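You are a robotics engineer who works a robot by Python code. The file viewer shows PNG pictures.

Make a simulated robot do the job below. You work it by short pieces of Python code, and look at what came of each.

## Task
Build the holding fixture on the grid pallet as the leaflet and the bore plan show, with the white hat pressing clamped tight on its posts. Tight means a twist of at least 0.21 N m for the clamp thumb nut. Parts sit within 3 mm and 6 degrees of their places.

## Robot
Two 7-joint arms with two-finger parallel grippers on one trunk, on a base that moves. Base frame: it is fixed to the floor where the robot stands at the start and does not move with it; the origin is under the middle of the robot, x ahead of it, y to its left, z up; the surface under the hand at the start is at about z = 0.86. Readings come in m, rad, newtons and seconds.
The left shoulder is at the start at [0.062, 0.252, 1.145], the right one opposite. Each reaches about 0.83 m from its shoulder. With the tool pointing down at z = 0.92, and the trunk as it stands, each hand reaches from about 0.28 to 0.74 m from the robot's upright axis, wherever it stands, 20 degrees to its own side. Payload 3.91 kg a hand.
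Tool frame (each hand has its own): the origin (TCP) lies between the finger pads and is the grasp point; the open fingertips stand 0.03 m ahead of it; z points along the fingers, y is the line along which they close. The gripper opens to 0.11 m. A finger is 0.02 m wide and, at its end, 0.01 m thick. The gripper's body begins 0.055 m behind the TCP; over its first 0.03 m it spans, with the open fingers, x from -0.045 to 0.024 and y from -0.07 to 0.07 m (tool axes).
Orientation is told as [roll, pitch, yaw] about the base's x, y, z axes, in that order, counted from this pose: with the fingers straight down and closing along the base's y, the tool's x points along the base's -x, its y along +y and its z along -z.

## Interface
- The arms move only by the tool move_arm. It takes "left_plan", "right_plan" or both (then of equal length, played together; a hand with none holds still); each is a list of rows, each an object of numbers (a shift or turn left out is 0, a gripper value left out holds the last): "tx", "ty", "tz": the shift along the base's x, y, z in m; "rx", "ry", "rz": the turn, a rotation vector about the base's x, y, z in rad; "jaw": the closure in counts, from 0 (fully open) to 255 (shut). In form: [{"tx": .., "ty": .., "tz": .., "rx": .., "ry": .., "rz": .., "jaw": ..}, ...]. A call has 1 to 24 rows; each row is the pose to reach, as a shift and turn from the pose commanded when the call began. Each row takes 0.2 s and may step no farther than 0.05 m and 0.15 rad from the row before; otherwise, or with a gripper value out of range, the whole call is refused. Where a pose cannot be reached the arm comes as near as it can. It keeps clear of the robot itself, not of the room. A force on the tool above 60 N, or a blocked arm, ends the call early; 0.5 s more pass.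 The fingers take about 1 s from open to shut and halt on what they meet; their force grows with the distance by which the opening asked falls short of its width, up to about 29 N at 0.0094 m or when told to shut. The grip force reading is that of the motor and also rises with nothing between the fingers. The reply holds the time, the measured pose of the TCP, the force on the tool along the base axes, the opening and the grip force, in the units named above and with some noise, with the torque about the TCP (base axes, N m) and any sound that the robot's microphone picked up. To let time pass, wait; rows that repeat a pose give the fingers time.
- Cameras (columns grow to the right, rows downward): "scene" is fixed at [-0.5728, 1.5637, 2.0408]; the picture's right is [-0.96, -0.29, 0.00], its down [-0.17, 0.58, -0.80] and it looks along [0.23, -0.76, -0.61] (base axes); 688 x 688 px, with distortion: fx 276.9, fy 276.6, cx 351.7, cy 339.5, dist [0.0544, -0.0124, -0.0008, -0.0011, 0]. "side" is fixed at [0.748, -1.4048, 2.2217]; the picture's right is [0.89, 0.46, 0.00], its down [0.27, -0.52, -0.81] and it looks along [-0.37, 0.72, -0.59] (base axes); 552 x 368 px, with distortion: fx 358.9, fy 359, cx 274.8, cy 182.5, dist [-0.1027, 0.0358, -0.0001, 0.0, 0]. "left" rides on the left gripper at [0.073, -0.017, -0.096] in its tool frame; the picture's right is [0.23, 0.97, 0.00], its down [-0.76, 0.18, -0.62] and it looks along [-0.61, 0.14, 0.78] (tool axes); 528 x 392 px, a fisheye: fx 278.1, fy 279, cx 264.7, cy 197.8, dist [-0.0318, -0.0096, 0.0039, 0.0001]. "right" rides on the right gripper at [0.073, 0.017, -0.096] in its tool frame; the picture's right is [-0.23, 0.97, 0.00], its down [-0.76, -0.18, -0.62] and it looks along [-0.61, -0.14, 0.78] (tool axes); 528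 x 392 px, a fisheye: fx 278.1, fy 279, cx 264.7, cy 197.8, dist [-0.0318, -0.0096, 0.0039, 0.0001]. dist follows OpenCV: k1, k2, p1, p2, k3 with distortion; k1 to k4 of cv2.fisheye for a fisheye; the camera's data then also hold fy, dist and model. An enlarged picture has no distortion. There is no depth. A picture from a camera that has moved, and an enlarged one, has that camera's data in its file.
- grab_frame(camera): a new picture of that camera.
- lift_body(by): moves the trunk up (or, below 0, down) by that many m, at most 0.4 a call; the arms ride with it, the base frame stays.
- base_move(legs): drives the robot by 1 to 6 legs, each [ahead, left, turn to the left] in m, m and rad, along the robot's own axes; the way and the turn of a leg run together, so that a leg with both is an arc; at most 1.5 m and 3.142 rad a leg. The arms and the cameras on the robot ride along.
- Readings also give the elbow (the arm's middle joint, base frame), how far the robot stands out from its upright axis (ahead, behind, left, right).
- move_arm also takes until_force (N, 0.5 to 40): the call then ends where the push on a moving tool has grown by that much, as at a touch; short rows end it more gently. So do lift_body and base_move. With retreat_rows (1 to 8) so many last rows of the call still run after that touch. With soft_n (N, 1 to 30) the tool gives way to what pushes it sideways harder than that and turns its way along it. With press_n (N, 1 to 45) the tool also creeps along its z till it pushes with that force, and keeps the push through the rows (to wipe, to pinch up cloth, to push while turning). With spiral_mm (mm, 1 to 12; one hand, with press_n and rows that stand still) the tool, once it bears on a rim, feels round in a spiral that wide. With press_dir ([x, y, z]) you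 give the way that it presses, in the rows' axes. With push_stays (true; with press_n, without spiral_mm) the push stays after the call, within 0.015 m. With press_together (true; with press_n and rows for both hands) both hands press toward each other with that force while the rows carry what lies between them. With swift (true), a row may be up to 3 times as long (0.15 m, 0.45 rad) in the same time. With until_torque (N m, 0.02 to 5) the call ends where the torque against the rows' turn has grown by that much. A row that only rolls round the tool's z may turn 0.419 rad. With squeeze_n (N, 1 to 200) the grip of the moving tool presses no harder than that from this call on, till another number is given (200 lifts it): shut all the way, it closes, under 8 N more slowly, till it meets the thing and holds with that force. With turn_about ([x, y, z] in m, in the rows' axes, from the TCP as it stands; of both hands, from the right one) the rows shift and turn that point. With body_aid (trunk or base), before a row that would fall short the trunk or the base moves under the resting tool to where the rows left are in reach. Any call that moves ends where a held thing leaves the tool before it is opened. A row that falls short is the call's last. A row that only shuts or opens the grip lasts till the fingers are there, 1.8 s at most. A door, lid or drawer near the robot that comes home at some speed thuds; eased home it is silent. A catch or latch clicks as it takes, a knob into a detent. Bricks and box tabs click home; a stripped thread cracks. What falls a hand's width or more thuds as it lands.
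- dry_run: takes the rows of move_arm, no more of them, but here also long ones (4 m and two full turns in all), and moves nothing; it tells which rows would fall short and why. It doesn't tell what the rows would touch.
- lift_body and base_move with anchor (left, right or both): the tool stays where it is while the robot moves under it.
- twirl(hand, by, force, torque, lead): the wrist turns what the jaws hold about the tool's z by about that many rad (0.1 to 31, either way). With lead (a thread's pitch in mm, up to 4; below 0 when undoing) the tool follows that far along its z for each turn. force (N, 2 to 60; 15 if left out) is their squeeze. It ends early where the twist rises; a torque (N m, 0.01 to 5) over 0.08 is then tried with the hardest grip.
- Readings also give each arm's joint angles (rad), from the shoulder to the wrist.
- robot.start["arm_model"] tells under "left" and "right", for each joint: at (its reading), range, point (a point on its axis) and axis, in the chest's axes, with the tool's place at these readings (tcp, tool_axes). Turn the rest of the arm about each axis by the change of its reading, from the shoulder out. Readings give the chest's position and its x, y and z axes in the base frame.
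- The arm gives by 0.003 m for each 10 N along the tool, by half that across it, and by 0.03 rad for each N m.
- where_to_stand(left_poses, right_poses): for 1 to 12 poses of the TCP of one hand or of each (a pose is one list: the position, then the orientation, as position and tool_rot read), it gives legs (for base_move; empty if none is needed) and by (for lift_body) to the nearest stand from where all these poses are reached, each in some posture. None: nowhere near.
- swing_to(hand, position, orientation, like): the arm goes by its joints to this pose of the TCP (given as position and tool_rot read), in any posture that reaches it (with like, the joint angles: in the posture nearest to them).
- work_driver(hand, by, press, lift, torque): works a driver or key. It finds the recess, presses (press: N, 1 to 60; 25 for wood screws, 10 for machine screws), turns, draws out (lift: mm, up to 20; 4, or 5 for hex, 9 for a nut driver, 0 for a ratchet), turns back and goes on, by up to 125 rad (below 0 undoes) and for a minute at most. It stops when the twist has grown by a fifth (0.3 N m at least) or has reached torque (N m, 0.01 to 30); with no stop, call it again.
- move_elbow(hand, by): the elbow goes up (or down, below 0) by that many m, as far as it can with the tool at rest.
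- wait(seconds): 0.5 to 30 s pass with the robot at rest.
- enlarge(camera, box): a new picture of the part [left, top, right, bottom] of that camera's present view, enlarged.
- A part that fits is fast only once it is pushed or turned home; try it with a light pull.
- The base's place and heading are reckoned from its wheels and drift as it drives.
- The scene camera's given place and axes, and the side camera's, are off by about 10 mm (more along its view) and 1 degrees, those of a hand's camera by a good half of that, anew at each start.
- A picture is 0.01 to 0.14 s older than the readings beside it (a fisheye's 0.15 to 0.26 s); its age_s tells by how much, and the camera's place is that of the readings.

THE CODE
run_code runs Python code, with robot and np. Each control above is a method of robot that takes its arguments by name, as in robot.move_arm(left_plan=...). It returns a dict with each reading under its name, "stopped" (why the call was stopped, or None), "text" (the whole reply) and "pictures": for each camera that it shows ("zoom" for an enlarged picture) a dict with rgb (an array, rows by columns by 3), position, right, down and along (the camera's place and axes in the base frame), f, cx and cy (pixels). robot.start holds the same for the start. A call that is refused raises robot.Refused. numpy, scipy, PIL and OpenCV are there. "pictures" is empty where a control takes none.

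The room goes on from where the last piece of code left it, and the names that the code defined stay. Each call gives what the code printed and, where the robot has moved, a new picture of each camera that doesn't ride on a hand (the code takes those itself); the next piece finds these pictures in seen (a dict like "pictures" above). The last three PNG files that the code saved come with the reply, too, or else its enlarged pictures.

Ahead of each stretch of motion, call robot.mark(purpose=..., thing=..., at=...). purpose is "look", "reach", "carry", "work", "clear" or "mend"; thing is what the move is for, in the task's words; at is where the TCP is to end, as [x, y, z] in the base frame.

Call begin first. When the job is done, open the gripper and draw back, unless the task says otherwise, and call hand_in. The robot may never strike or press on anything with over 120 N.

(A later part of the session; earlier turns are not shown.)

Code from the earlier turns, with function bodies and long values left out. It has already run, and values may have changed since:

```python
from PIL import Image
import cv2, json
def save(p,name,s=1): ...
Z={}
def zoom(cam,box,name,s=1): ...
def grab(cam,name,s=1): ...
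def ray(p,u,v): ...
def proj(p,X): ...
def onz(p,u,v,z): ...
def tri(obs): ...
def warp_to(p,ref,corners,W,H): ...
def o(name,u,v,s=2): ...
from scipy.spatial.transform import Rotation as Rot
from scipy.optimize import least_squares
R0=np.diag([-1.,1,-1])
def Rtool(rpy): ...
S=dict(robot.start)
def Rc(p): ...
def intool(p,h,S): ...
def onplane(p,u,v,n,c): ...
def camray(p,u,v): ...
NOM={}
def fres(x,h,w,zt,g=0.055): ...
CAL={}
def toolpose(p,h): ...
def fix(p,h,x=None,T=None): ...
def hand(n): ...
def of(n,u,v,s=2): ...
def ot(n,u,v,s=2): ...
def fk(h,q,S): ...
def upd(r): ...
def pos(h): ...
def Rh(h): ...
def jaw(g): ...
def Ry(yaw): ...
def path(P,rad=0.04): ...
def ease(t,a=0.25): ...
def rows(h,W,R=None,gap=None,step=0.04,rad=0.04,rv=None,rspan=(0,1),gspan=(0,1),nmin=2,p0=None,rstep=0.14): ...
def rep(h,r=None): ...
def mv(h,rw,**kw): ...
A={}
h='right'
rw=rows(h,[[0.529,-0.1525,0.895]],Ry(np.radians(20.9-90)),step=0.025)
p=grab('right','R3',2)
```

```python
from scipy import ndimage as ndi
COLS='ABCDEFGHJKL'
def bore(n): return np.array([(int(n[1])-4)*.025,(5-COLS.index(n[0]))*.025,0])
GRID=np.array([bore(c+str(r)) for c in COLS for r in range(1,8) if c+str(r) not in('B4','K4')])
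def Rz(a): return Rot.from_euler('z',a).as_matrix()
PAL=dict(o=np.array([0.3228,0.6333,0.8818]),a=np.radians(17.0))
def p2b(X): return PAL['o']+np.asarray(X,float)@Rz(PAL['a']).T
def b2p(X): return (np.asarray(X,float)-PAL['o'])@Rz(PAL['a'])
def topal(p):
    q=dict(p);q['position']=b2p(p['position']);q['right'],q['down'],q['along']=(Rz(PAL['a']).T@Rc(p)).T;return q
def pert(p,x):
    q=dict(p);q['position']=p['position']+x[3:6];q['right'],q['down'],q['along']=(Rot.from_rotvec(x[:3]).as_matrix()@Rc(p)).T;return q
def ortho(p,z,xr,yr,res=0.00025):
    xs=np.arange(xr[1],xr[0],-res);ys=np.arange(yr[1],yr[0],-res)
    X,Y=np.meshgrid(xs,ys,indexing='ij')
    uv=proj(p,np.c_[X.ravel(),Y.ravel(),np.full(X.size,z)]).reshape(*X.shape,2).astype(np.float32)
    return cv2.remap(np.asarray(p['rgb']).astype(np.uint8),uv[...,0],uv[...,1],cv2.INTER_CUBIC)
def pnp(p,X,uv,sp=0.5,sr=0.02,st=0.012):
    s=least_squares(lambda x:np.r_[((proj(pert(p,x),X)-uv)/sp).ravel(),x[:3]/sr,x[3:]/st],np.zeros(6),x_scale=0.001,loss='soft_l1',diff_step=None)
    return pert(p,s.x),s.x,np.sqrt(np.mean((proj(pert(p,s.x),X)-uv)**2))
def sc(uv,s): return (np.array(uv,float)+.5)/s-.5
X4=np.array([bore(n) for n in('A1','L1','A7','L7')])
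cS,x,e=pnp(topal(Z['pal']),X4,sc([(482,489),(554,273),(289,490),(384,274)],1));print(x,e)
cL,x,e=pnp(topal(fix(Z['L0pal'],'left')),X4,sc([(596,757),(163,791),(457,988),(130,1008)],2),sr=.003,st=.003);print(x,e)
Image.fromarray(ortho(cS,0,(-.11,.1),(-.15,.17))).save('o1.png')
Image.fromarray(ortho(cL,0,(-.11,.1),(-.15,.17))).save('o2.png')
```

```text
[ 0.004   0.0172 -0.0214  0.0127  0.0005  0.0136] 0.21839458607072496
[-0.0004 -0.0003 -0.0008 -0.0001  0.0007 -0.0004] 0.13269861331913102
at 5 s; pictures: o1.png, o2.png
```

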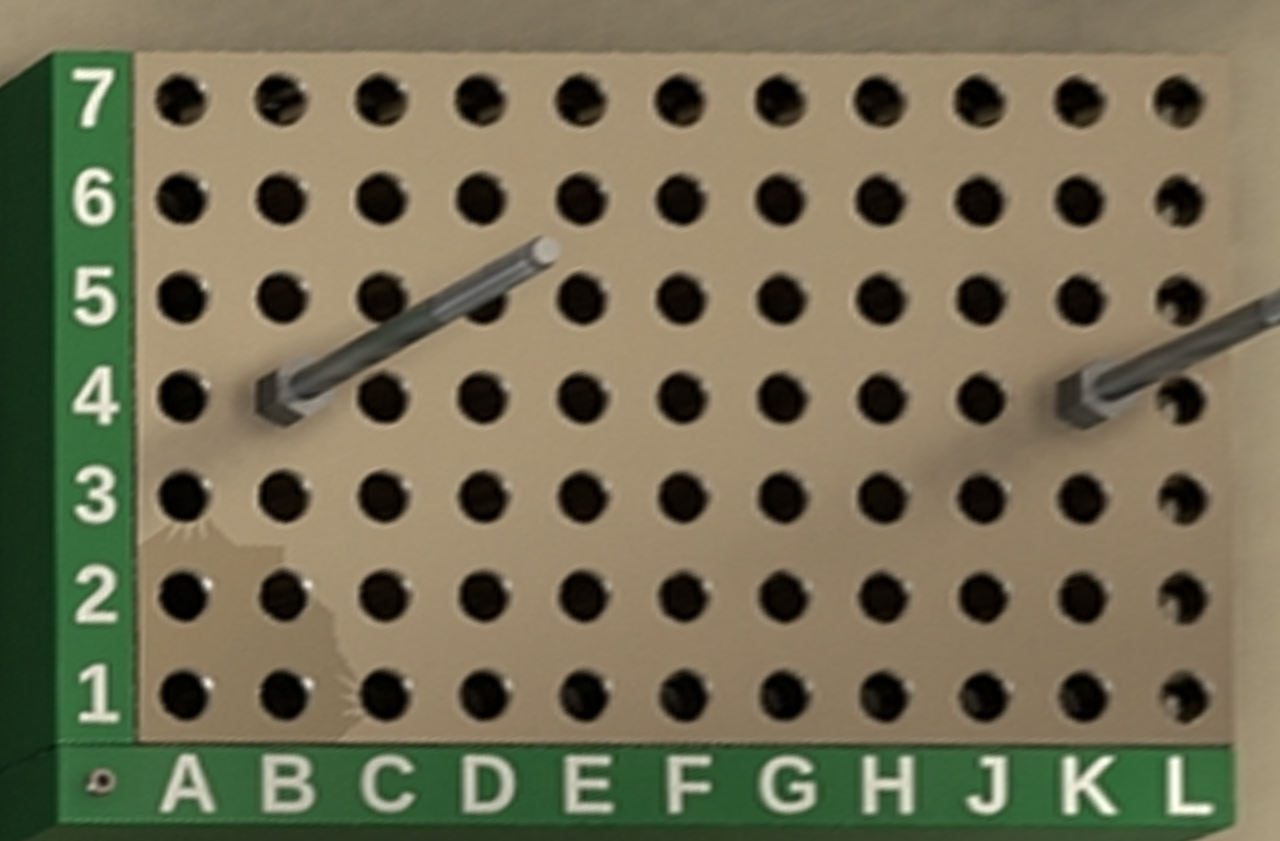

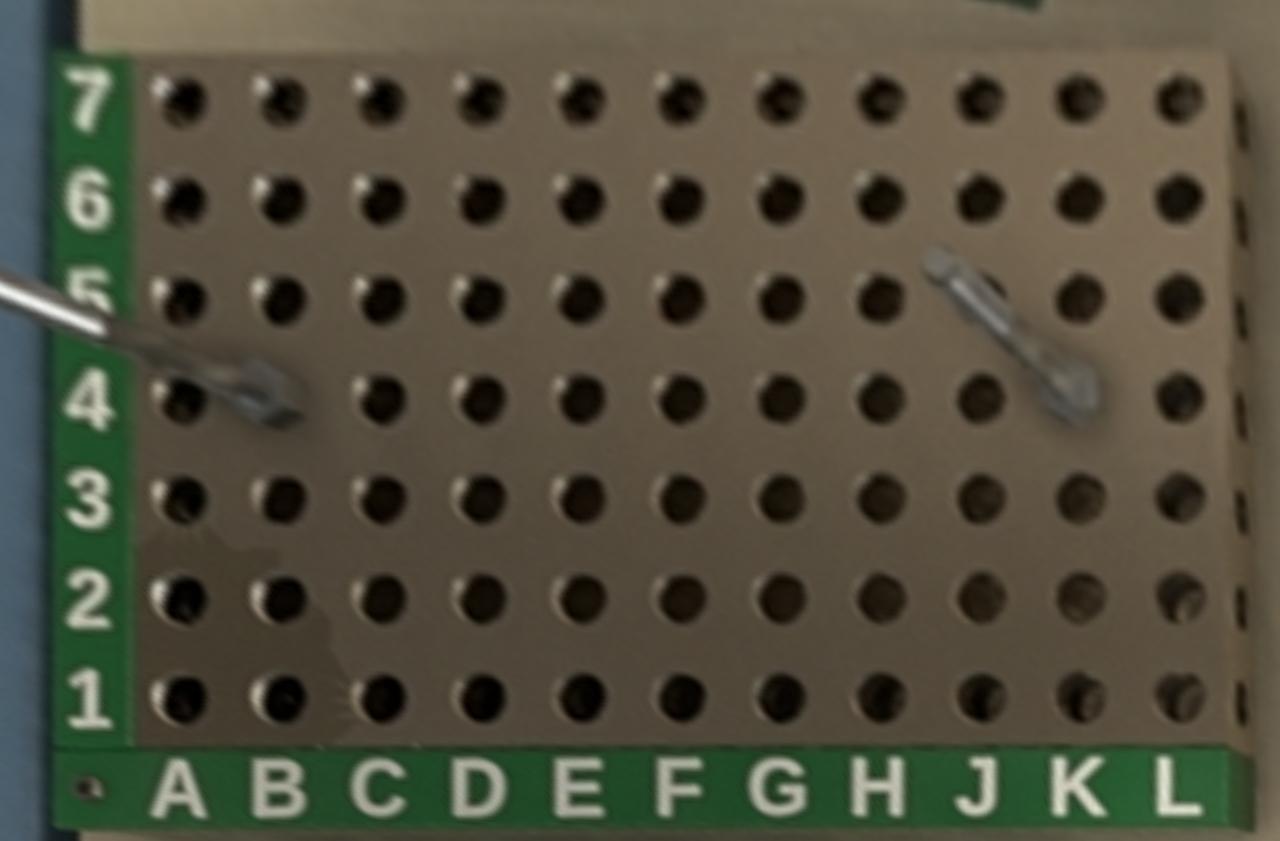

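```python
OBS={
'A1':[('L0pal',596,757,2),('pal',482,489,1)],
'L1':[('L0pal',163,791,2),('pal',554,273,1)],
'A7':[('L0pal',457,988,2),('pal',289,490,1),('rack2',250,89,2),('rack',654,917,1.5),('L0rack',1009,266,2)],
'L7':[('L0pal',130,1008,2),('pal',384,274,1),('rack2',264,391,2),('rack',894,377,1.5),('L0rack',360,307,2)],
'L5':[('rack2',149,378,2),('L0rack',378,188,2)],
'studK':[('L0rack',538,199,2),('pal',445,235,1)],
'studB':[('L0pal',570,930,2),('rack',865,706,1.5)],
'ball1':[('L0rack',120,566,2),('rack',708,87,1.5),('rack2',503,453,2)],
'ball2':[('rack',556,378,1.5),('rack2',480,245,2)],
'ball3':[('L0rack',893,522,2),('rack',378,716,1.5),('rack2',458,59,2)],
'blue1':[('L0rack',239,530,2),('rack',672,215,1.5),('rack2',488,413,2)],
'blue2':[('L0rack',738,501,2),('rack',456,634,1.5),('rack2',458,149,2)],
'red1':[('L0rack',370,544,2),('rack',614,285,1.5),('rack2',485,320,2)],
'red2':[('rack',504,494,1.5),('rack2',470,189,2)],
'nut1':[('rack',588,169,1.5),('rack2',620,544,2)],
'nut2':[('L0rack',234,596,2),('rack',505,273,1.5),('rack2',632,466,2)],
'cl1':[('L0rack',434,640,2),('rack',391,357,1.5),('rack2',627,286,2)],
'cl2':[('L0rack',729,625,2),('rack',236,631,1.5),('rack2',603,126,2)],
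'rk1':[('L0rack',35,440,2),('rack',844,146,1.5),('rack2',420,603,2)],
'rk2':[('L0rack',910,385,2),('rack',474,918,1.5),('rack2',379,119,2)],
'cl1a':[('L0rack',354,659,2),('rack',395,290,1.5),('rack2',659,333,2)],
'cl1b':[('L0rack',358,626,2),('rack',462,291,1.5),('rack2',607,329,2)],
'cl2c':[('L0rack',833,602,2),('rack',219,729,1.5),('rack2',572,75,2)],
'cl2d':[('L0rack',814,635,2),('rack',149,730,1.5),('rack2',621,79,2)],
'leaf0':[('rack',54,917,1.5),('rack2',688,190,2)],
}
def camof(n,x):
    p=Z[n]
    if n[0]=='L': return pert(topal(fix(p,'left')),x[0:6])
    if n=='rack2': return pert(topal(p),x[12:18])
    return pert(topal(p),x[6:12])
def ba(x,out=False):
    r=[x[0:3]/.003,x[3:6]/.002,x[6:9]/.02,x[9:12]/.012,x[12:15]/.02,x[15:18]/.012];P={}
    cams={n:camof(n,x) for n in('L0pal','L0rack','pal','rack','rack2')}
    for k,ob in OBS.items():
        oo=[(cams[n],*sc((u,v),s)) for n,u,v,s in ob]
        X=bore(k) if len(k)==2 else tri(oo)[0];P[k]=X
        if k.startswith('stud'): r.append((X-bore(k[4]+'4'))[:2]/.0003)
        for p,u,v in oo: r.append((proj(p,X)[0]-[u,v])/.5)
    return P if out else np.concatenate(r)
s=least_squares(ba,np.zeros(18),x_scale=.001);XB=s.x;print(s.x,np.sqrt(np.mean(s.fun**2)))
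P=ba(s.x,True)
for k,v in P.items():print(k,v)
```

```text
[-0.001   0.0007 -0.0027 -0.0007  0.0005  0.0005  0.0043  0.0098 -0.0181 -0.0014  0.0013  0.0124  0.0052 -0.0045 -0.0024  0.0117  0.0057 -0.0051] 0.7249678114485902
A1 [-0.075  0.125  0.   ]
L1 [-0.075 -0.125  0.   ]
A7 [0.075 0.125 0.   ]
L7 [ 0.075 -0.125  0.   ]
L5 [ 0.025 -0.125  0.   ]
studK [ 0.     -0.0999  0.0683]
studB [0.0006 0.0996 0.0676]
ball1 [ 0.1606 -0.2259  0.0514]
ball2 [ 0.1604 -0.07    0.0511]
ball3 [0.1599 0.086  0.0511]
blue1 [ 0.1605 -0.1738  0.0345]
blue2 [0.1598 0.0342 0.0344]
red1 [ 0.1601 -0.122   0.0471]
red2 [ 0.16   -0.0182  0.0468]
nut1 [ 0.2148 -0.2264  0.0122]
nut2 [ 0.2244 -0.1688  0.012 ]
cl1 [ 0.2222 -0.0849  0.0477]
cl2 [0.2219 0.045  0.0479]
rk1 [ 0.1353 -0.2592 -0.005 ]
rk2 [ 0.1348  0.1191 -0.0059]
cl1a [ 0.2331 -0.1191  0.0478]
cl1b [ 0.2112 -0.1197  0.047 ]
cl2c [0.211  0.0867 0.0472]
cl2d [0.2326 0.087  0.0474]
leaf0 [ 0.277   0.1047 -0.0194]
at 5 s; pictures: none, as the robot has not moved
```

```python
def test(c,phi):
    def T(X,yaw):
        q=Rz(-phi)@(np.array(X,float)-[c[0],c[1],0]);return [float(q[0]),float(q[1]),float(X[2]+.882),0,0,float(yaw-phi)]
    Lp=[T([.215,-.226,.03],0),T([.215,-.226,.13],0),T([.222,.045,.06],1.57),T([.222,-.085,.16],-1.57),T([-.075,.1,.03],0),T([-.075,.1,.15],0),T([-.025,-.05,.04],0),T([-.025,-.05,.14],0),T([0,.1,.16],-1.57),T([0,.1,.07],1.57),T([0,-.1,.07],-1.57),T([.16,.086,.03],0)]
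    Rp=[T([0,0,.08],0),T([0,0,.15],0)]
    print(np.array(Lp)[:,:3].round(3).tolist(),Rp)
    r=robot.where_to_stand(left_poses=Lp);print(r['text'])
    r=robot.where_to_stand(right_poses=Rp);print(r['text'])
    return Lp,Rp
Lp,Rp=test((-.361,-.243),np.radians(8))
def ik(h,p,R,q0,w=0.02):
    rg=np.array(robot.start['arm_model'][h]['range'])
    def f(q):
        Rq,t,_=fk(h,q,S);return np.r_[(t-p)*10,Rot.from_matrix(Rq@R.T).as_rotvec()*2,(q-q0)*w]
    s=least_squares(f,np.clip(q0,rg[:,0]+.01,rg[:,1]-.01),bounds=(rg[:,0],rg[:,1]))
    return s.x,np.linalg.norm(s.fun[:6])
for h,PP in(('left',Lp),('right',Rp)):
    for q in PP:
        x,e=ik(h,np.array(q[:3]),Rtool(q[3:]),np.array(S[h+'_joint angles']));print(h,x.round(2),round(e,4),fk(h,x,S)[2][3])
```

```text
[[0.573, -0.063, 0.912], [0.573, -0.063, 1.012], [0.617, 0.204, 0.942], [0.599, 0.075, 1.042], [0.331, 0.3, 0.912], [0.331, 0.3, 1.032], [0.36, 0.144, 0.922], [0.36, 0.144, 1.022], [0.405, 0.289, 1.042], [0.405, 0.289, 0.952], [0.377, 0.091, 0.952], [0.562, 0.253, 0.912]] [[0.39130583634900273, 0.19039365125761792, 0.962, 0, 0, -0.13962634015954636], [0.39130583634900273, 0.19039365125761792, 1.032, 0, 0, -0.13962634015954636]]
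legs: [[-0.075, -0.075, 0.0], [0.0, 0.0, -0.524]]
by: 0.0
legs: [[0.0, 0.075, 0.0]]
by: 0.0
left [-1.15  2.57  1.47  1.81  1.46 -0.97  1.12] 1.5786 [0.3559 0.4078 1.1313]
left [-1.05  2.57  1.57  1.81  1.59 -1.09  1.11] 1.5558 [0.3555 0.4077 1.1659]
left [-1.14  2.57  1.57  1.34  1.55 -1.49  2.19] 0.1644 [0.3562 0.4077 1.1385]
left [-0.96  2.57  1.57  1.6   1.68 -1.39 -0.68] 0.7793 [0.3526 0.4077 1.1911]
left [-0.33  2.06  0.5   2.44  1.53 -1.09  1.04] 0.0004 [0.1983 0.5394 1.2445]
left [ 0.05  2.04  0.55  2.41  1.94 -1.32  0.88] 0.0002 [0.1492 0.5406 1.2874]
left [-0.65  2.57  0.94  2.29  1.65 -1.05  1.43] 0.0006 [0.3293 0.4125 1.2618]
left [-0.32  2.57  0.94  2.27  2.03 -1.09  1.23] 0.0004 [0.2781 0.4125 1.3414]
left [-0.21  2.17  0.77  2.15  1.97 -1.34 -0.77] 0.0004 [0.2038 0.5155 1.2918]
left [-0.26  2.31  0.48  2.19  1.85 -0.98  2.4 ] 0.0007 [0.2345 0.487  1.3064]
left [-1.12  2.57  1.56  2.18  1.56 -1.54 -0.11] 0.0609 [0.3563 0.4077 1.1444]
left [-0.72  2.57  0.8   1.53  1.97 -1.07  0.58] 0.0004 [0.3369 0.4148 1.2386]
right [ 2.03 -0.33 -1.55  1.26  1.57 -1.59  1.73] 0.0004 [ 0.3665 -0.1173  1.1459]
right [ 2.14 -0.34 -1.45  1.23  1.65 -1.68  1.71] 0.0004 [ 0.3627 -0.1148  1.185 ]
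at 5 s; pictures: scene, side
```

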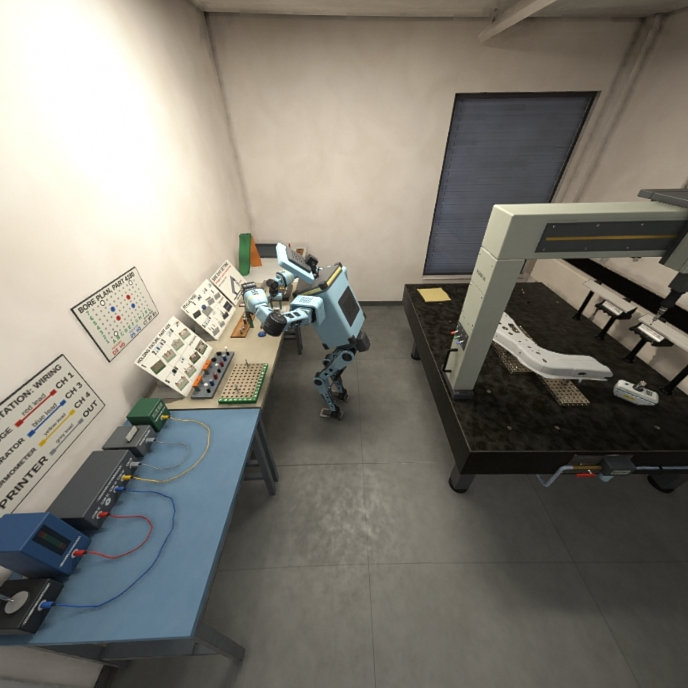

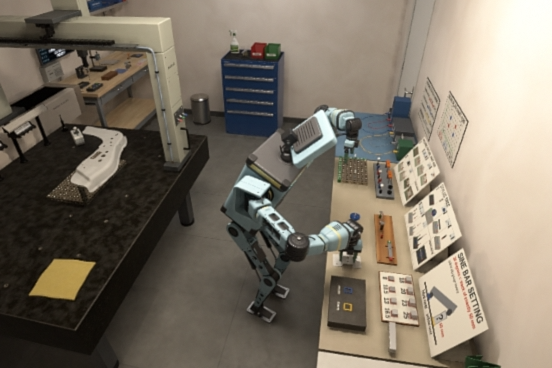

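```python
import time
t0=time.time()
ys=[-.2,-.15,-.1,-.05,0,.1,.2,.3]
print('    ',ys)
for x in (.30,.34,.38,.42,.5,.55,.58,.61,.64):
    row=[]
    for y in ys:
        if time.time()-t0>100: break
        r=robot.where_to_stand(left_poses=[[x,y,.95,0,0,0]])
        row.append('ok' if (r.get('legs')is not None and len(r['legs'])==0 and abs(r['by'])<1e-6) else ('by' if r.get('legs')is not None and len(r['legs'])==0 else '--'))
    print(x,row)
print(time.time()-t0)
```

```text
[-0.2, -0.15, -0.1, -0.05, 0, 0.1, 0.2, 0.3]
0.3 ['--', 'ok', 'ok', 'ok', 'ok', 'ok', 'by', 'by']
0.34 ['--', 'ok', 'ok', 'ok', 'ok', 'ok', 'ok', 'ok']
0.38 ['--', 'ok', 'ok', 'ok', 'ok', 'ok', 'ok', 'ok']
0.42 ['--', '--', 'ok', 'ok', 'ok', 'ok', 'ok', 'ok']
0.5 ['--', '--', '--', '--', 'ok', 'ok', 'ok', 'ok']
0.55 ['--', '--', '--', '--', '--', 'ok', 'ok', 'ok']
0.58 ['--', '--', '--', '--', '--', '--', 'by', 'by']
0.61 ['--', '--', '--', '--', '--', '--', '--', '--']
0.64 ['--', '--', '--', '--', '--', '--', '--', '--']
20.324360370635986
at 5 s; pictures: scene, side
```

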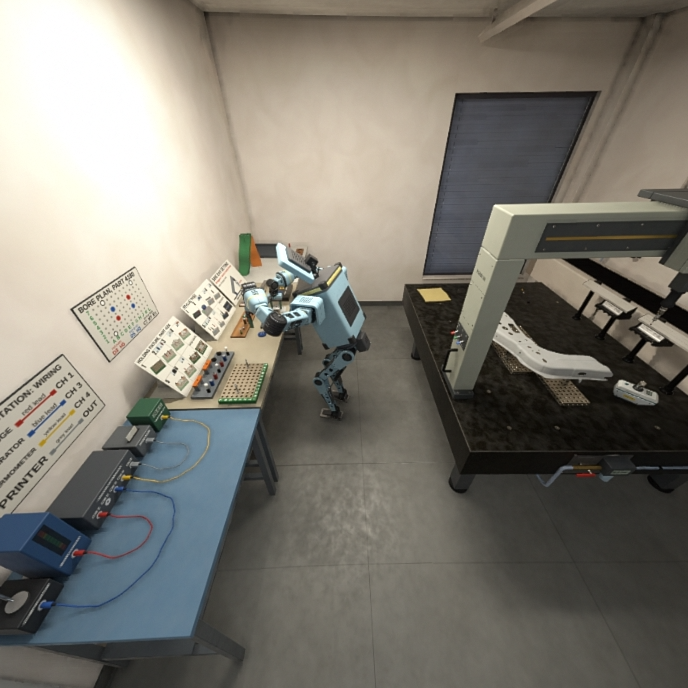

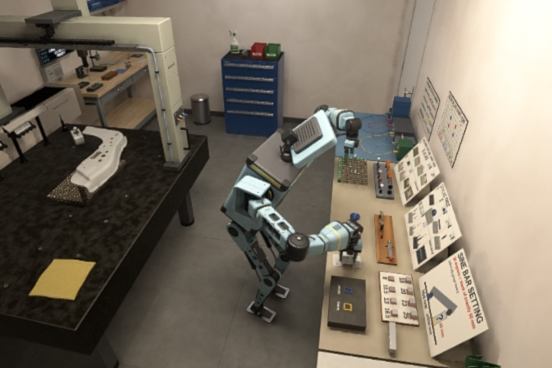

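```python
def dry(h,W):
    rw=[]
    for w in W:
        d=np.array(w[:3])-pos(h);rw.append(dict(tx=d[0],ty=d[1],tz=d[2],rz=w[3]-S[h+'_tool_rot'][2]))
    return robot.dry_run(**{h+'_plan':rw})['text']
for q in [(.39,.19,.96,0),(.39,.14,.96,0),(.573,.063,.92,0),(.573,.063,1.02,0),(.55,.03,.92,0),(.617,-.2,.94,0),(.6,-.075,1.04,0),(.61,0,.92,0),(.33,-.3,.92,0),(.30,-.26,1.03,0),(.30,-.26,.92,0),(.36,-.12,.92,0)]:
    print(q,dry('right',[(.48,-.15,1.03,0),q])[:300])
for q in [(.55,.2,1.0,0),(.55,.1,1.0,0),(.55,0,1.0,0)]:
    print('L',q,dry('left',[q])[:400])
print('L',dry('left',[(.55,.2,1.0,0),(.55,.2,.92,0),(.4,.2,1,0),(.55,0,1,0)])[:400])
q0=np.array(S['left_joint angles']);q1,e=ik('left',np.array([.53,.2,1.02]),Ry(0),np.array([2.0,.6,-1.55,1.6,1.57,-1.57,1.]));print(q1,e)
for t in np.linspace(0,1,9):
    R,p,pts=fk('left',q0+(q1-q0)*t,S);print(p,R[:,2],pts[3])
```

```text
(0.39, 0.19, 0.96, 0) right hand would fall short: row 2 (row 2: the arm would meet the robot's body; short by 0.018 m and 0.0 rad; no clear posture reaches the last pose from here; it does with the base 0.071 m ahead and 0.071 to the left; it does with the tool turned by [0.192, 0.192, 0.0] rad about the base axes; with
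(0.39, 0.14, 0.96, 0) every row is in reach
(0.573, 0.063, 0.92, 0) every row is in reach
(0.573, 0.063, 1.02, 0) every row is in reach
(0.55, 0.03, 0.92, 0) every row is in reach
(0.617, -0.2, 0.94, 0) every row is in reach
(0.6, -0.075, 1.04, 0) every row is in reach
(0.61, 0, 0.92, 0) every row is in reach
(0.33, -0.3, 0.92, 0) every row is in reach
(0.3, -0.26, 1.03, 0) right hand would fall short: row 2 (row 2: joint 4 at its end (1 is at the shoulder); short by 0.008 m and 0.0 rad; the last pose is in reach with the trunk moved by -0.05 m; with body_aid the robot looks for a place from which the rows are in reach)
(0.3, -0.26, 0.92, 0) right hand would fall short: row 2 (row 2: joint 4 at its end (1 is at the shoulder); short by 0.021 m and 0.0 rad; the last pose is in reach with the trunk moved by 0.05 m; with body_aid the robot looks for a place from which the rows are in reach)
(0.36, -0.12, 0.92, 0) every row is in reach
L (0.55, 0.2, 1.0, 0) every row is in reach
L (0.55, 0.1, 1.0, 0) left hand would fall short: row 1 (row 1: joint 2 at its end (1 is at the shoulder); short by 0.067 m and 0.0 rad; another posture of the arm reaches the last pose; with body_aid the robot looks for a place from which the rows are in reach)
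L (0.55, 0, 1.0, 0) left hand would fall short: row 1 (row 1: joint 2 at its end (1 is at the shoulder); short by 0.16 m and 0.0 rad; another posture of the arm reaches the last pose; with body_aid the robot looks for a place from which the rows are in reach)
L left hand would fall short: row 4 (row 4: joint 2 at its end (1 is at the shoulder); short by 0.151 m and 0.0 rad; another posture of the arm reaches the last pose; with body_aid the robot looks for a place from which the rows are in reach)
[ 2.1112  0.6806 -1.4989  1.6606  1.6494 -1.6902  0.9871] 2.919780487461793e-05
[0.3319 0.3772 1.1466] [-0.0003 -0.0011 -1.    ] [0.094  0.561  1.2665]
[0.3426 0.41   1.1236] [ 0.0317 -0.1408 -0.9895] [0.0789 0.5775 1.2165]
[0.3606 0.4217 1.0914] [ 0.0465 -0.2704 -0.9616] [0.0852 0.5842 1.1651]
[0.3875 0.4101 1.058 ] [ 0.035  -0.3718 -0.9276] [0.1119 0.5809 1.1207]
[0.4203 0.3772 1.0309] [-0.0015 -0.4276 -0.904 ] [0.1545 0.5677 1.0909]
[0.4535 0.3298 1.0142] [-0.0488 -0.423  -0.9048] [0.2062 0.5455 1.0805]
[0.4825 0.2776 1.0077] [-0.0816 -0.3488 -0.9336] [0.259  0.5153 1.0917]
[0.5069 0.2313 1.0096] [-0.0716 -0.2044 -0.9763] [0.3048 0.4789 1.1232]
[0.53 0.2  1.02] [ 0. -0. -1.] [0.3371 0.4378 1.171 ]
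at 5 s; pictures: scene, side
```

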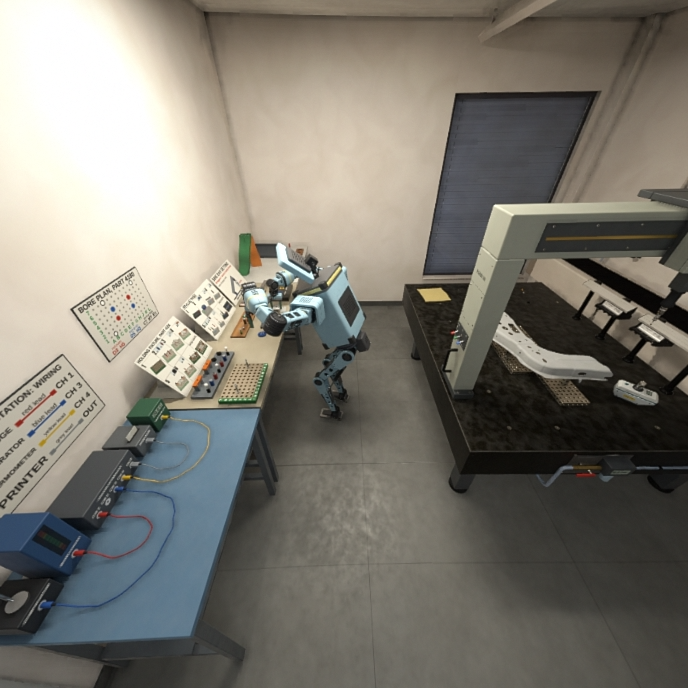

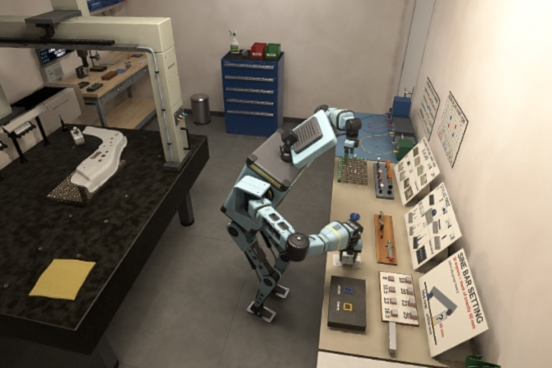

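```python
for q in [(.569,.087,.92,0.2),(.569,.087,1.02,0.2),(.385,.125,.96,-.2),(.332,-.238,.92,.2)]:
    print(q,dry('right',[(.48,-.15,1.03,0),q])[:300])
h='right'
phi=np.radians(12);cb=p2b([-.3506,-.2023,0]);hd=PAL['a']+phi
park=np.array([0.44,-0.29,1.03])
robot.mark(purpose='carry',thing='white hat pressing',at=[float(v) for v in (Rz(hd)@park+[cb[0],cb[1],0])])
p0=pos(h)
rw=rows(h,[p0+[0,0,.10],park],Ry(-phi),rspan=(0.2,1),rad=.06);print(len(rw))
r=mv(h,rw)
p=zoom('right',[115,40,415,260],'R4z',2)
```

```text
(0.569, 0.087, 0.92, 0.2) every row is in reach
(0.569, 0.087, 1.02, 0.2) every row is in reach
(0.385, 0.125, 0.96, -0.2) every row is in reach
(0.332, -0.238, 0.92, 0.2) every row is in reach
11
right t 7.7 p [0.4405, -0.2908, 1.0302] rot [0.003, -0.001, -0.206] F [-0.4, 0.3, -2.6] T [0.01, -0.02, 0.01] gap 0.0561 gf 29.1 stop None
    ["right joints allow a turn about the tool's z of: [1.745, -4.189]"]
at 8 s; pictures: scene, side, R4z.png
```

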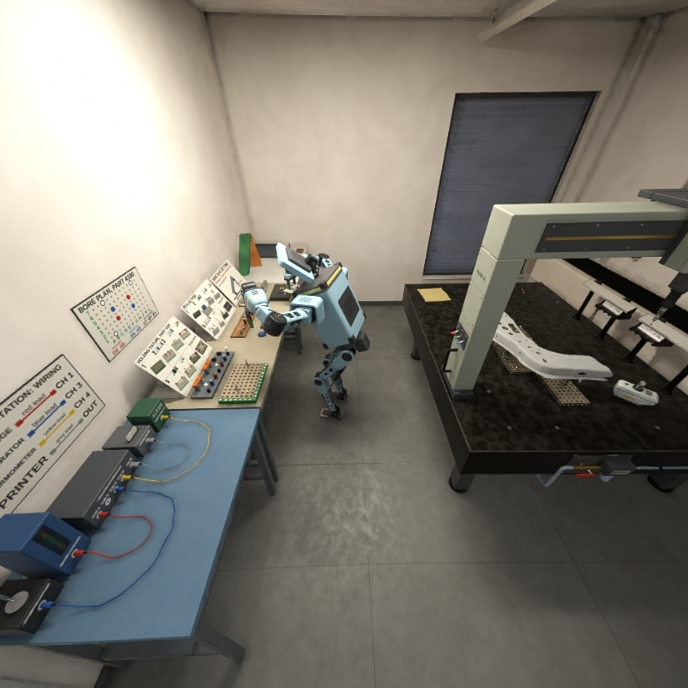

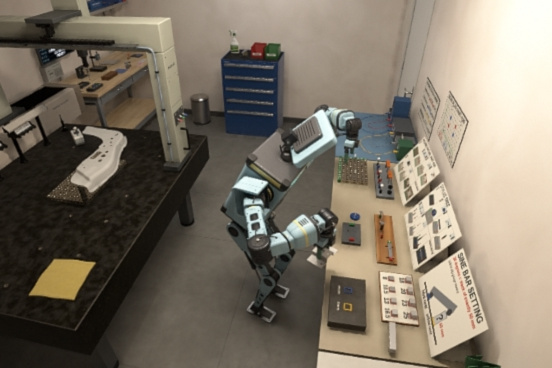

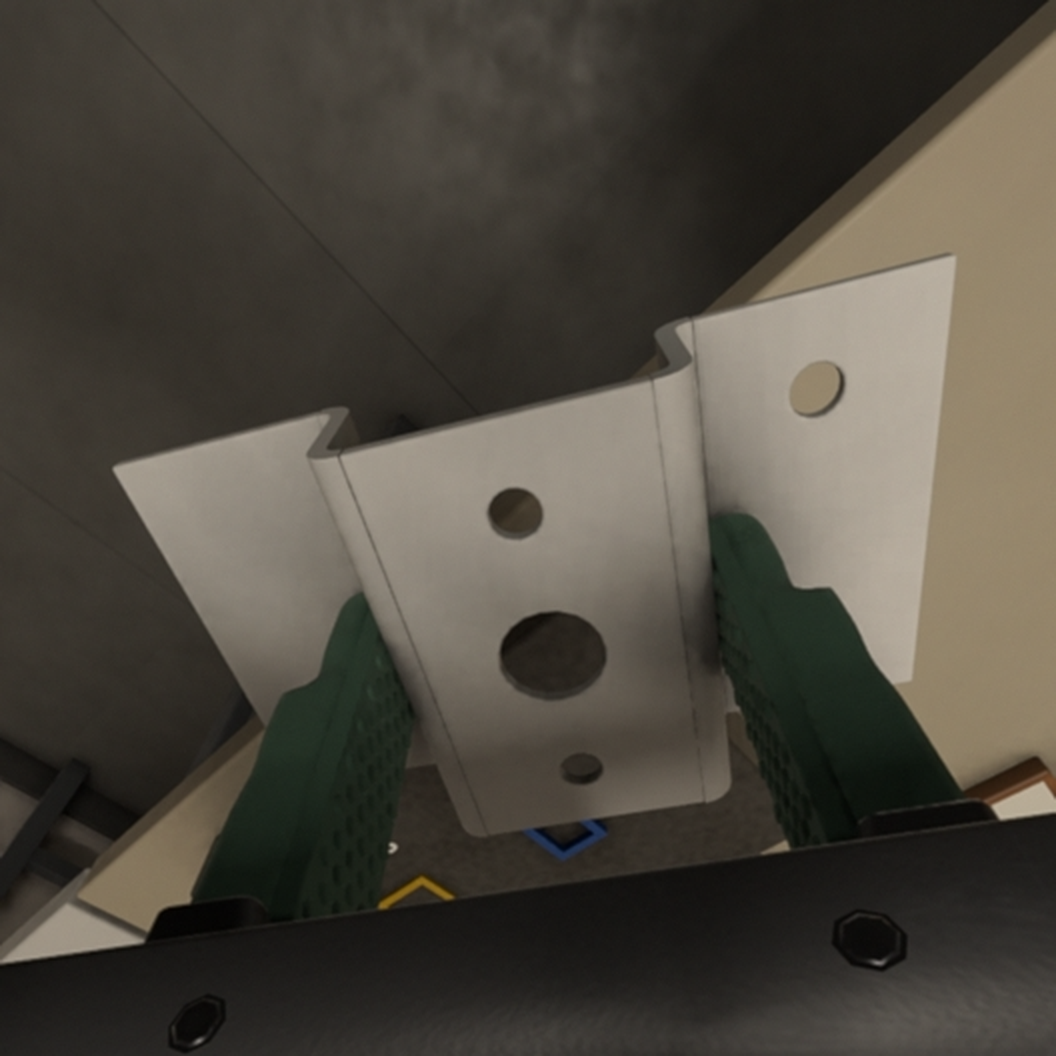

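```python
x0,y0,h0=S['robot x, y, heading']
th=hd-h0;d=(Rz(-h0)@np.array([cb[0]-x0,cb[1]-y0,0]))[:2]
V=np.array([[np.sin(th),-(1-np.cos(th))],[1-np.cos(th),np.sin(th)]])/th
al=np.linalg.solve(V,d);print(cb,hd,al,th)
r=upd(robot.base_move(legs=[[float(al[0]),float(al[1]),float(th)]]));print(r['text'])
p=grab('left','L1',2);p=grab('right','R5',2)
```

```text
[0.0467 0.3373 0.8818] 0.5061454830783556 [0.132  0.3213] 0.5081454830783556
time: 11.2
left_position: [0.1591, 0.8319, 1.1483]
left_tool_rot: [0.001, 0.0, 0.501]
left_wrist_force: [0.6, -0.4, -0.3]
left_ft_torque: [0.0, 0.02, 0.0]
left_finger_gap: 0.1101
left_gripper_force: 0.0
left_joint angles: [0.391, 1.904, 0.536, 2.162, 2.115, -1.745, 0.744]
left_elbow: [-0.1395, 0.8808, 1.2684]
right_position: [0.5739, 0.2962, 1.0291]
right_tool_rot: [0.0, 0.0, 0.293]
right_wrist_force: [0.2, -1.0, -2.7]
right_ft_torque: [0.02, -0.03, 0.01]
right_finger_gap: 0.0561
right_gripper_force: 28.7
right_joint angles: [2.093, 1.059, -1.424, 2.039, 1.696, -1.74, 1.201]
right_elbow: [0.5227, -0.0014, 1.1645]
trunk travel left (down, up): [-0.409, 0.105]
robot x, y, heading: [0.0482, 0.3406, 0.501]
stands out: [0.491, 0.287, 0.638, 0.598]
chest position: [0.0866, 0.3606, 1.1555]
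chest axes: [[0.7888, 0.4328, -0.4364], [-0.4807, 0.8769, 0.0008], [0.383, 0.2092, 0.8997]]
at 11 s; pictures: scene, side, L1.png, R5.png
```

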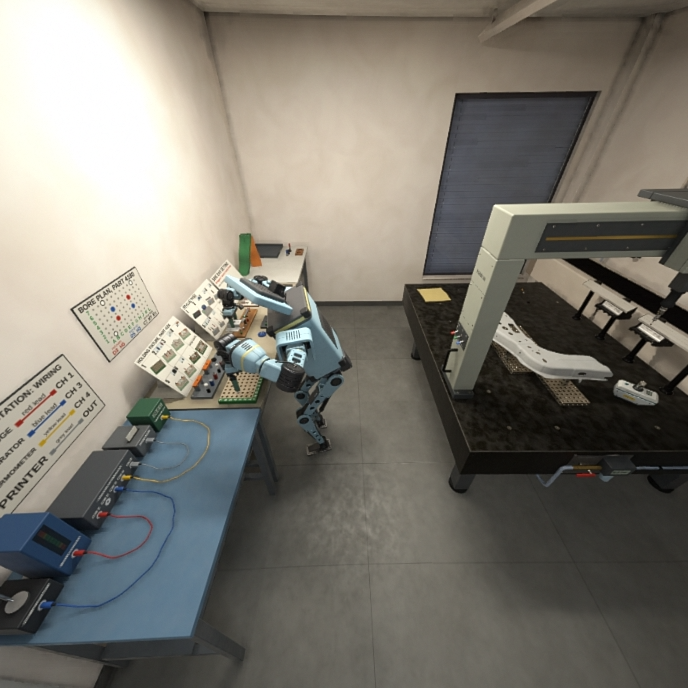

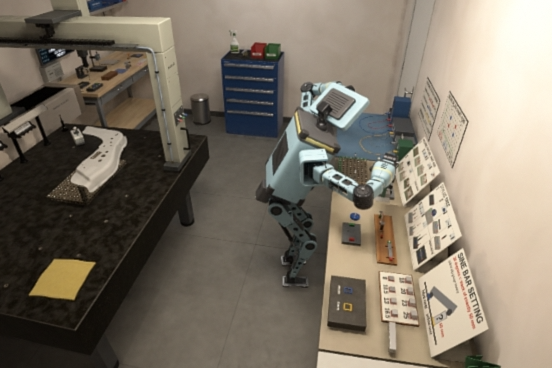

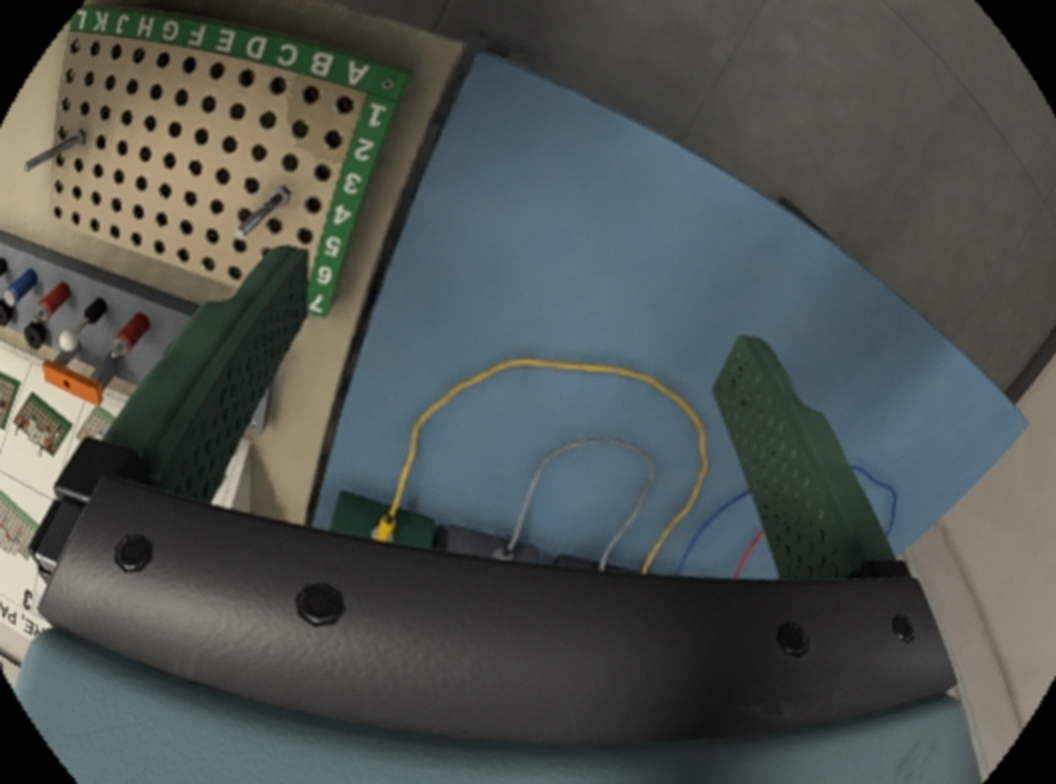

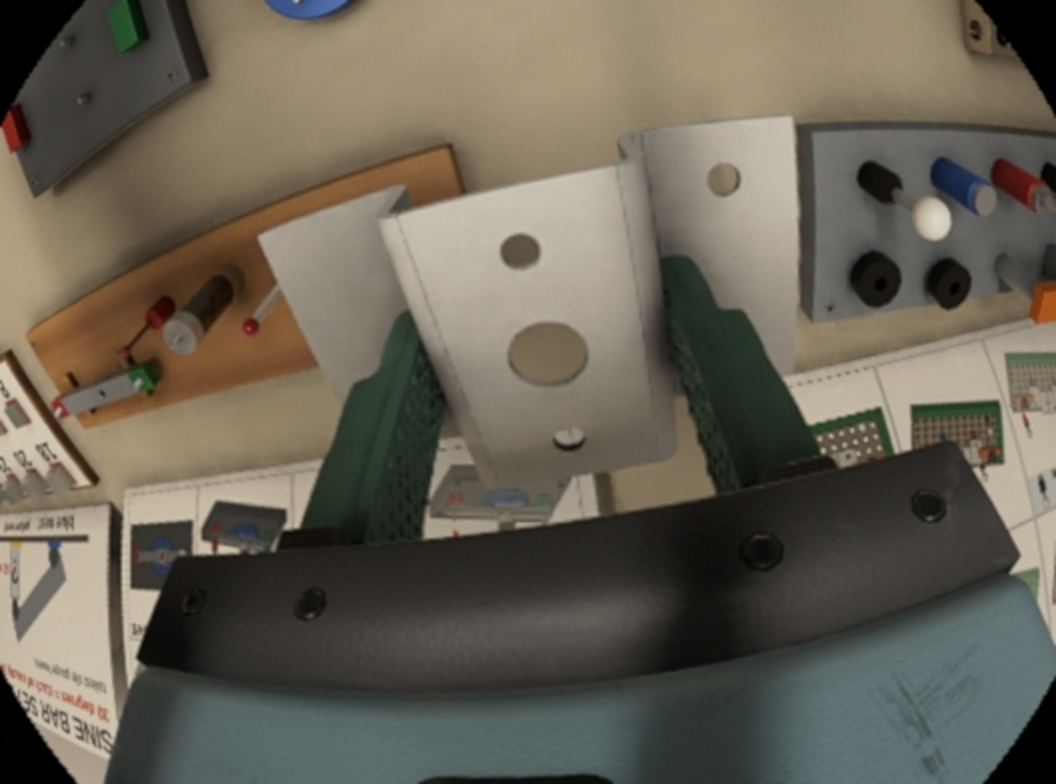

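```python
FIXED={'scene':camof('pal',XB),'side':camof('rack2',XB)}
def fx(p,cam):
    q=dict(p)
    for k in('position','right','down','along'): q[k]=FIXED[cam][k]
    return q
def detect(c,search=0.006,res=0.00025,thr=0.75):
    xr=(-.1,.1);yr=(-.15,.15)
    im=ortho(c,0,xr,yr,res);g=im.astype(np.float32).mean(2)
    valid=(im.max(2)>0).astype(np.float32)
    r=int(0.0105/res);yy,xx=np.mgrid[-r:r+1,-r:r+1];rr=np.hypot(xx,yy)*res
    T=np.clip((rr-0.0063)/0.0008+.5,0,1).astype(np.float32)
    bg=ndi.median_filter(g[::8,::8],13);bg=cv2.resize(bg,g.shape[::-1]);g2=np.clip(g/np.maximum(bg,1),.45,1.0).astype(np.float32)
    M=cv2.matchTemplate(g2,T,cv2.TM_CCOEFF_NORMED)
    X=[];Y=[];w=int(search/res)
    for b in GRID:
        i=int(round((xr[1]-b[0])/res))-r;j=int(round((yr[1]-b[1])/res))-r
        sub=M[i-w:i+w+1,j-w:j+w+1]
        if sub.size==0: continue
        a,bb=np.unravel_index(sub.argmax(),sub.shape)
        if sub.max()<thr or a in(0,2*w) or bb in(0,2*w): continue
        I,J=i-w+a+r,j-w+bb+r
        if valid[I-r:I+r+1,J-r:J+r+1][rr>.008].min()<1: continue
        if np.percentile(g2[I-r:I+r+1,J-r:J+r+1][(rr>.0078)&(rr<.0095)],3)<.72: continue
        da=.5*(sub[a-1,bb]-sub[a+1,bb])/(sub[a-1,bb]-2*sub[a,bb]+sub[a+1,bb]);db=.5*(sub[a,bb-1]-sub[a,bb+1])/(sub[a,bb-1]-2*sub[a,bb]+sub[a,bb+1])
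        X.append(b);Y.append([xr[1]-(I+da)*res,yr[1]-(J+db)*res,0])
    return np.array(X),np.array(Y)
def locate(p,h,search=0.006,sr=0.004,st=0.01,verbose=True):
    c0=topal(fix(p,h));c=c0
    for it in range(2):
        X,Y=detect(c,search if it==0 else .002)
        if len(X)<4: print('few holes',len(X));return None
        c,x,e=pnp(c0,X,proj(c,Y),sp=.4,sr=sr,st=st)
    Rm=NOM[h][0]@Rot.from_rotvec(CAL[h][:3]).as_matrix()
    Rt=Rc(c)@Rm.T;t=c['position']-Rt@(NOM[h][1]+CAL[h][3:])
    rpy=Rot.from_matrix(Rt@R0.T).as_euler('xyz')
    if verbose: print('holes',len(X),'rms',round(e,2),'x',x,'\n  tool vis',t,rpy,'\n  tool read',b2p(pos(h)),np.array(S[h+'_tool_rot'])-[0,0,PAL['a']])
    return dict(c=c,R=Rt,t=t,rpy=rpy,X=X,uv=proj(c,Y) if False else None,read=(pos(h),Rh(h)),pic=toolpose(p,h))
L=locate(Z['L1'],'left',search=.011,sr=.02,st=.02)
Image.fromarray(ortho(L['c'],0,(-.11,.1),(-.15,.17),.0004)).save('o1.png')
zoom('right',[415,65,528,170],'R5z',2)
```

```text
holes 69 rms 0.11 x [ 0.0028 -0.     -0.001  -0.0019  0.0031  0.0015] 
  tool vis [-0.1017  0.2392  0.2663] [ 0.003  -0.0006  0.2069] 
  tool read [-0.0985  0.2378  0.2665] [0.001  0.     0.2043]
at 11 s; pictures: o1.png, R5z.png
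```

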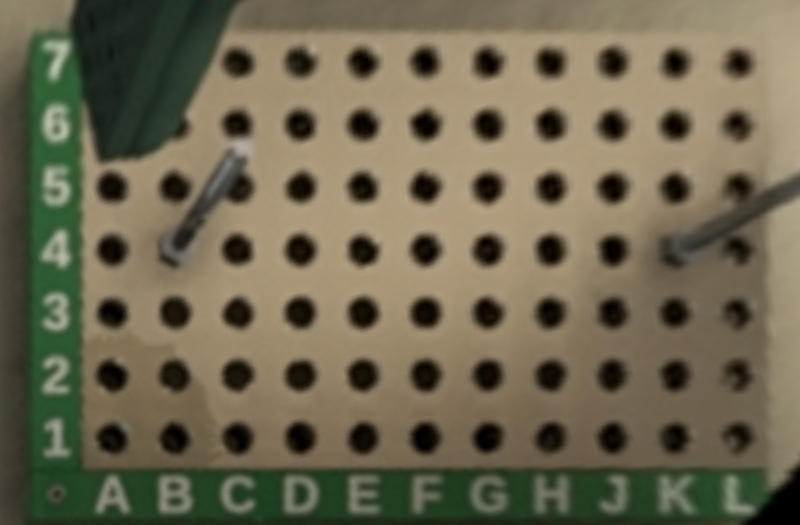

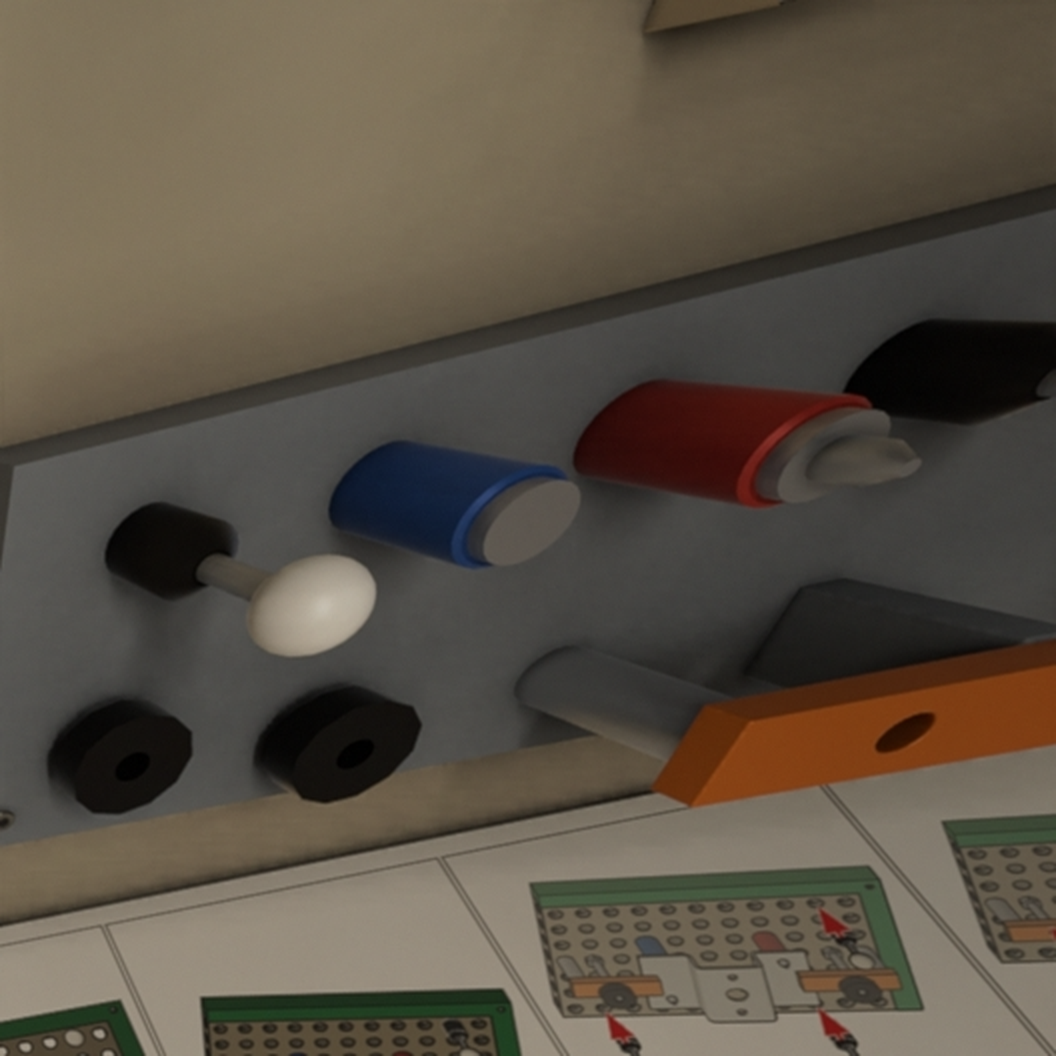

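```python
PAL['o']=PAL['o']+Rz(PAL['a'])@np.array([0.0022,-0.0022,0])
h='left'
def Rp(yaw=0): return Ry(PAL['a']+yaw)
tg=p2b([0.155,-0.012,0.155])
q0=np.array(S['left_joint angles']);q1,e=ik('left',tg,Rp(),np.array([2.1,.4,-1.45,1.5,1.65,-1.65,1.3]));print(q1,e)
mn=9
for t in np.linspace(0,1,9):
    R,p,pts=fk('left',q0+(q1-q0)*t,S);f=[b2p(p+R@[0,s*.065,.03]) for s in(1,-1)];print(b2p(p),f[0][2].round(3),f[1][2].round(3));mn=min(mn,f[0][2],f[1][2])
def mark(pu,th,X): robot.mark(purpose=pu,thing=th,at=[round(float(v),4) for v in p2b(X)])
if mn>0.09:
    mark('reach','red post',[.16,-.018,.035])
    r=upd(robot.swing_to(hand='left',position=[float(v) for v in tg],orientation=[0,0,float(PAL['a'])],like=[float(v) for v in q1]));print(r['text'])
    p=grab('left','L2',2);L=locate(p,h)
```

```text
[ 2.1166  0.3695 -1.4652  1.5071  1.6506 -1.7146  0.9433] 9.563312581410864e-05
[-0.1009  0.2393  0.2658] 0.236 0.236
[-0.0937  0.2756  0.2405] 0.199 0.223
[-0.0715  0.2872  0.204 ] 0.153 0.199
[-0.0325  0.2707  0.1682] 0.112 0.172
[0.0166 0.2277 0.1433] 0.084 0.152
[0.065  0.1655 0.1329] 0.074 0.141
[0.1041 0.0961 0.1342] 0.08 0.135
[0.1323 0.0331 0.1419] 0.096 0.13
[ 0.155 -0.012  0.155] 0.125 0.125
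at 11 s; pictures: none, as the robot has not moved
```

```python
tg=p2b([0.15,-0.008,0.175])
q1,e=ik('left',tg,Rp(),np.array([2.1,.4,-1.45,1.5,1.65,-1.65,1.3]))
mark('reach','red post',[.16,-.018,.035])
r=upd(robot.swing_to(hand='left',position=[float(v) for v in tg],orientation=[0,0,float(PAL['a'])],like=[float(v) for v in q1]));print(r['text'])
p=grab('left','L2',2);L=locate(p,h)
```

```text
time: 16.3
left_position: [0.4509, 0.6864, 1.0529]
left_tool_rot: [-0.155, -0.075, 0.342]
left_wrist_force: [-0.3, 0.1, 0.6]
left_ft_torque: [-0.02, 0.02, -0.01]
left_finger_gap: 0.1101
left_gripper_force: 0.2
left_joint angles: [-0.949, 2.58, 1.681, 1.691, 1.747, -1.573, 0.984]
left_elbow: [0.1674, 0.8689, 1.1844]
right_position: [0.5729, 0.2977, 1.0301]
right_tool_rot: [0.0, 0.0, 0.293]
right_wrist_force: [-0.3, -0.5, -3.4]
right_ft_torque: [0.02, 0.0, -0.01]
right_finger_gap: 0.0561
right_gripper_force: 29.0
right_joint angles: [2.182, 1.061, -1.471, 2.039, 1.735, -1.735, 1.203]
right_elbow: [0.5227, -0.0014, 1.1645]
trunk travel left (down, up): [-0.409, 0.105]
robot x, y, heading: [0.0481, 0.341, 0.501]
stands out: [0.562, 0.291, 0.472, 0.597]
chest position: [0.0893, 0.3629, 1.1435]
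chest axes: [[0.7814, 0.4286, -0.4536], [-0.4809, 0.8768, 0.0001], [0.3977, 0.218, 0.8912]]
holes 11 rms 0.16 x [-0.0004 -0.0003  0.001  -0.0006 -0.0002  0.0015] 
  tool vis [0.1337 0.0144 0.1711] [-0.157  -0.075   0.0451] 
  tool read [0.1358 0.0155 0.1711] [-0.155  -0.075   0.0453]
at 16 s; pictures: scene, side, L2.png
```

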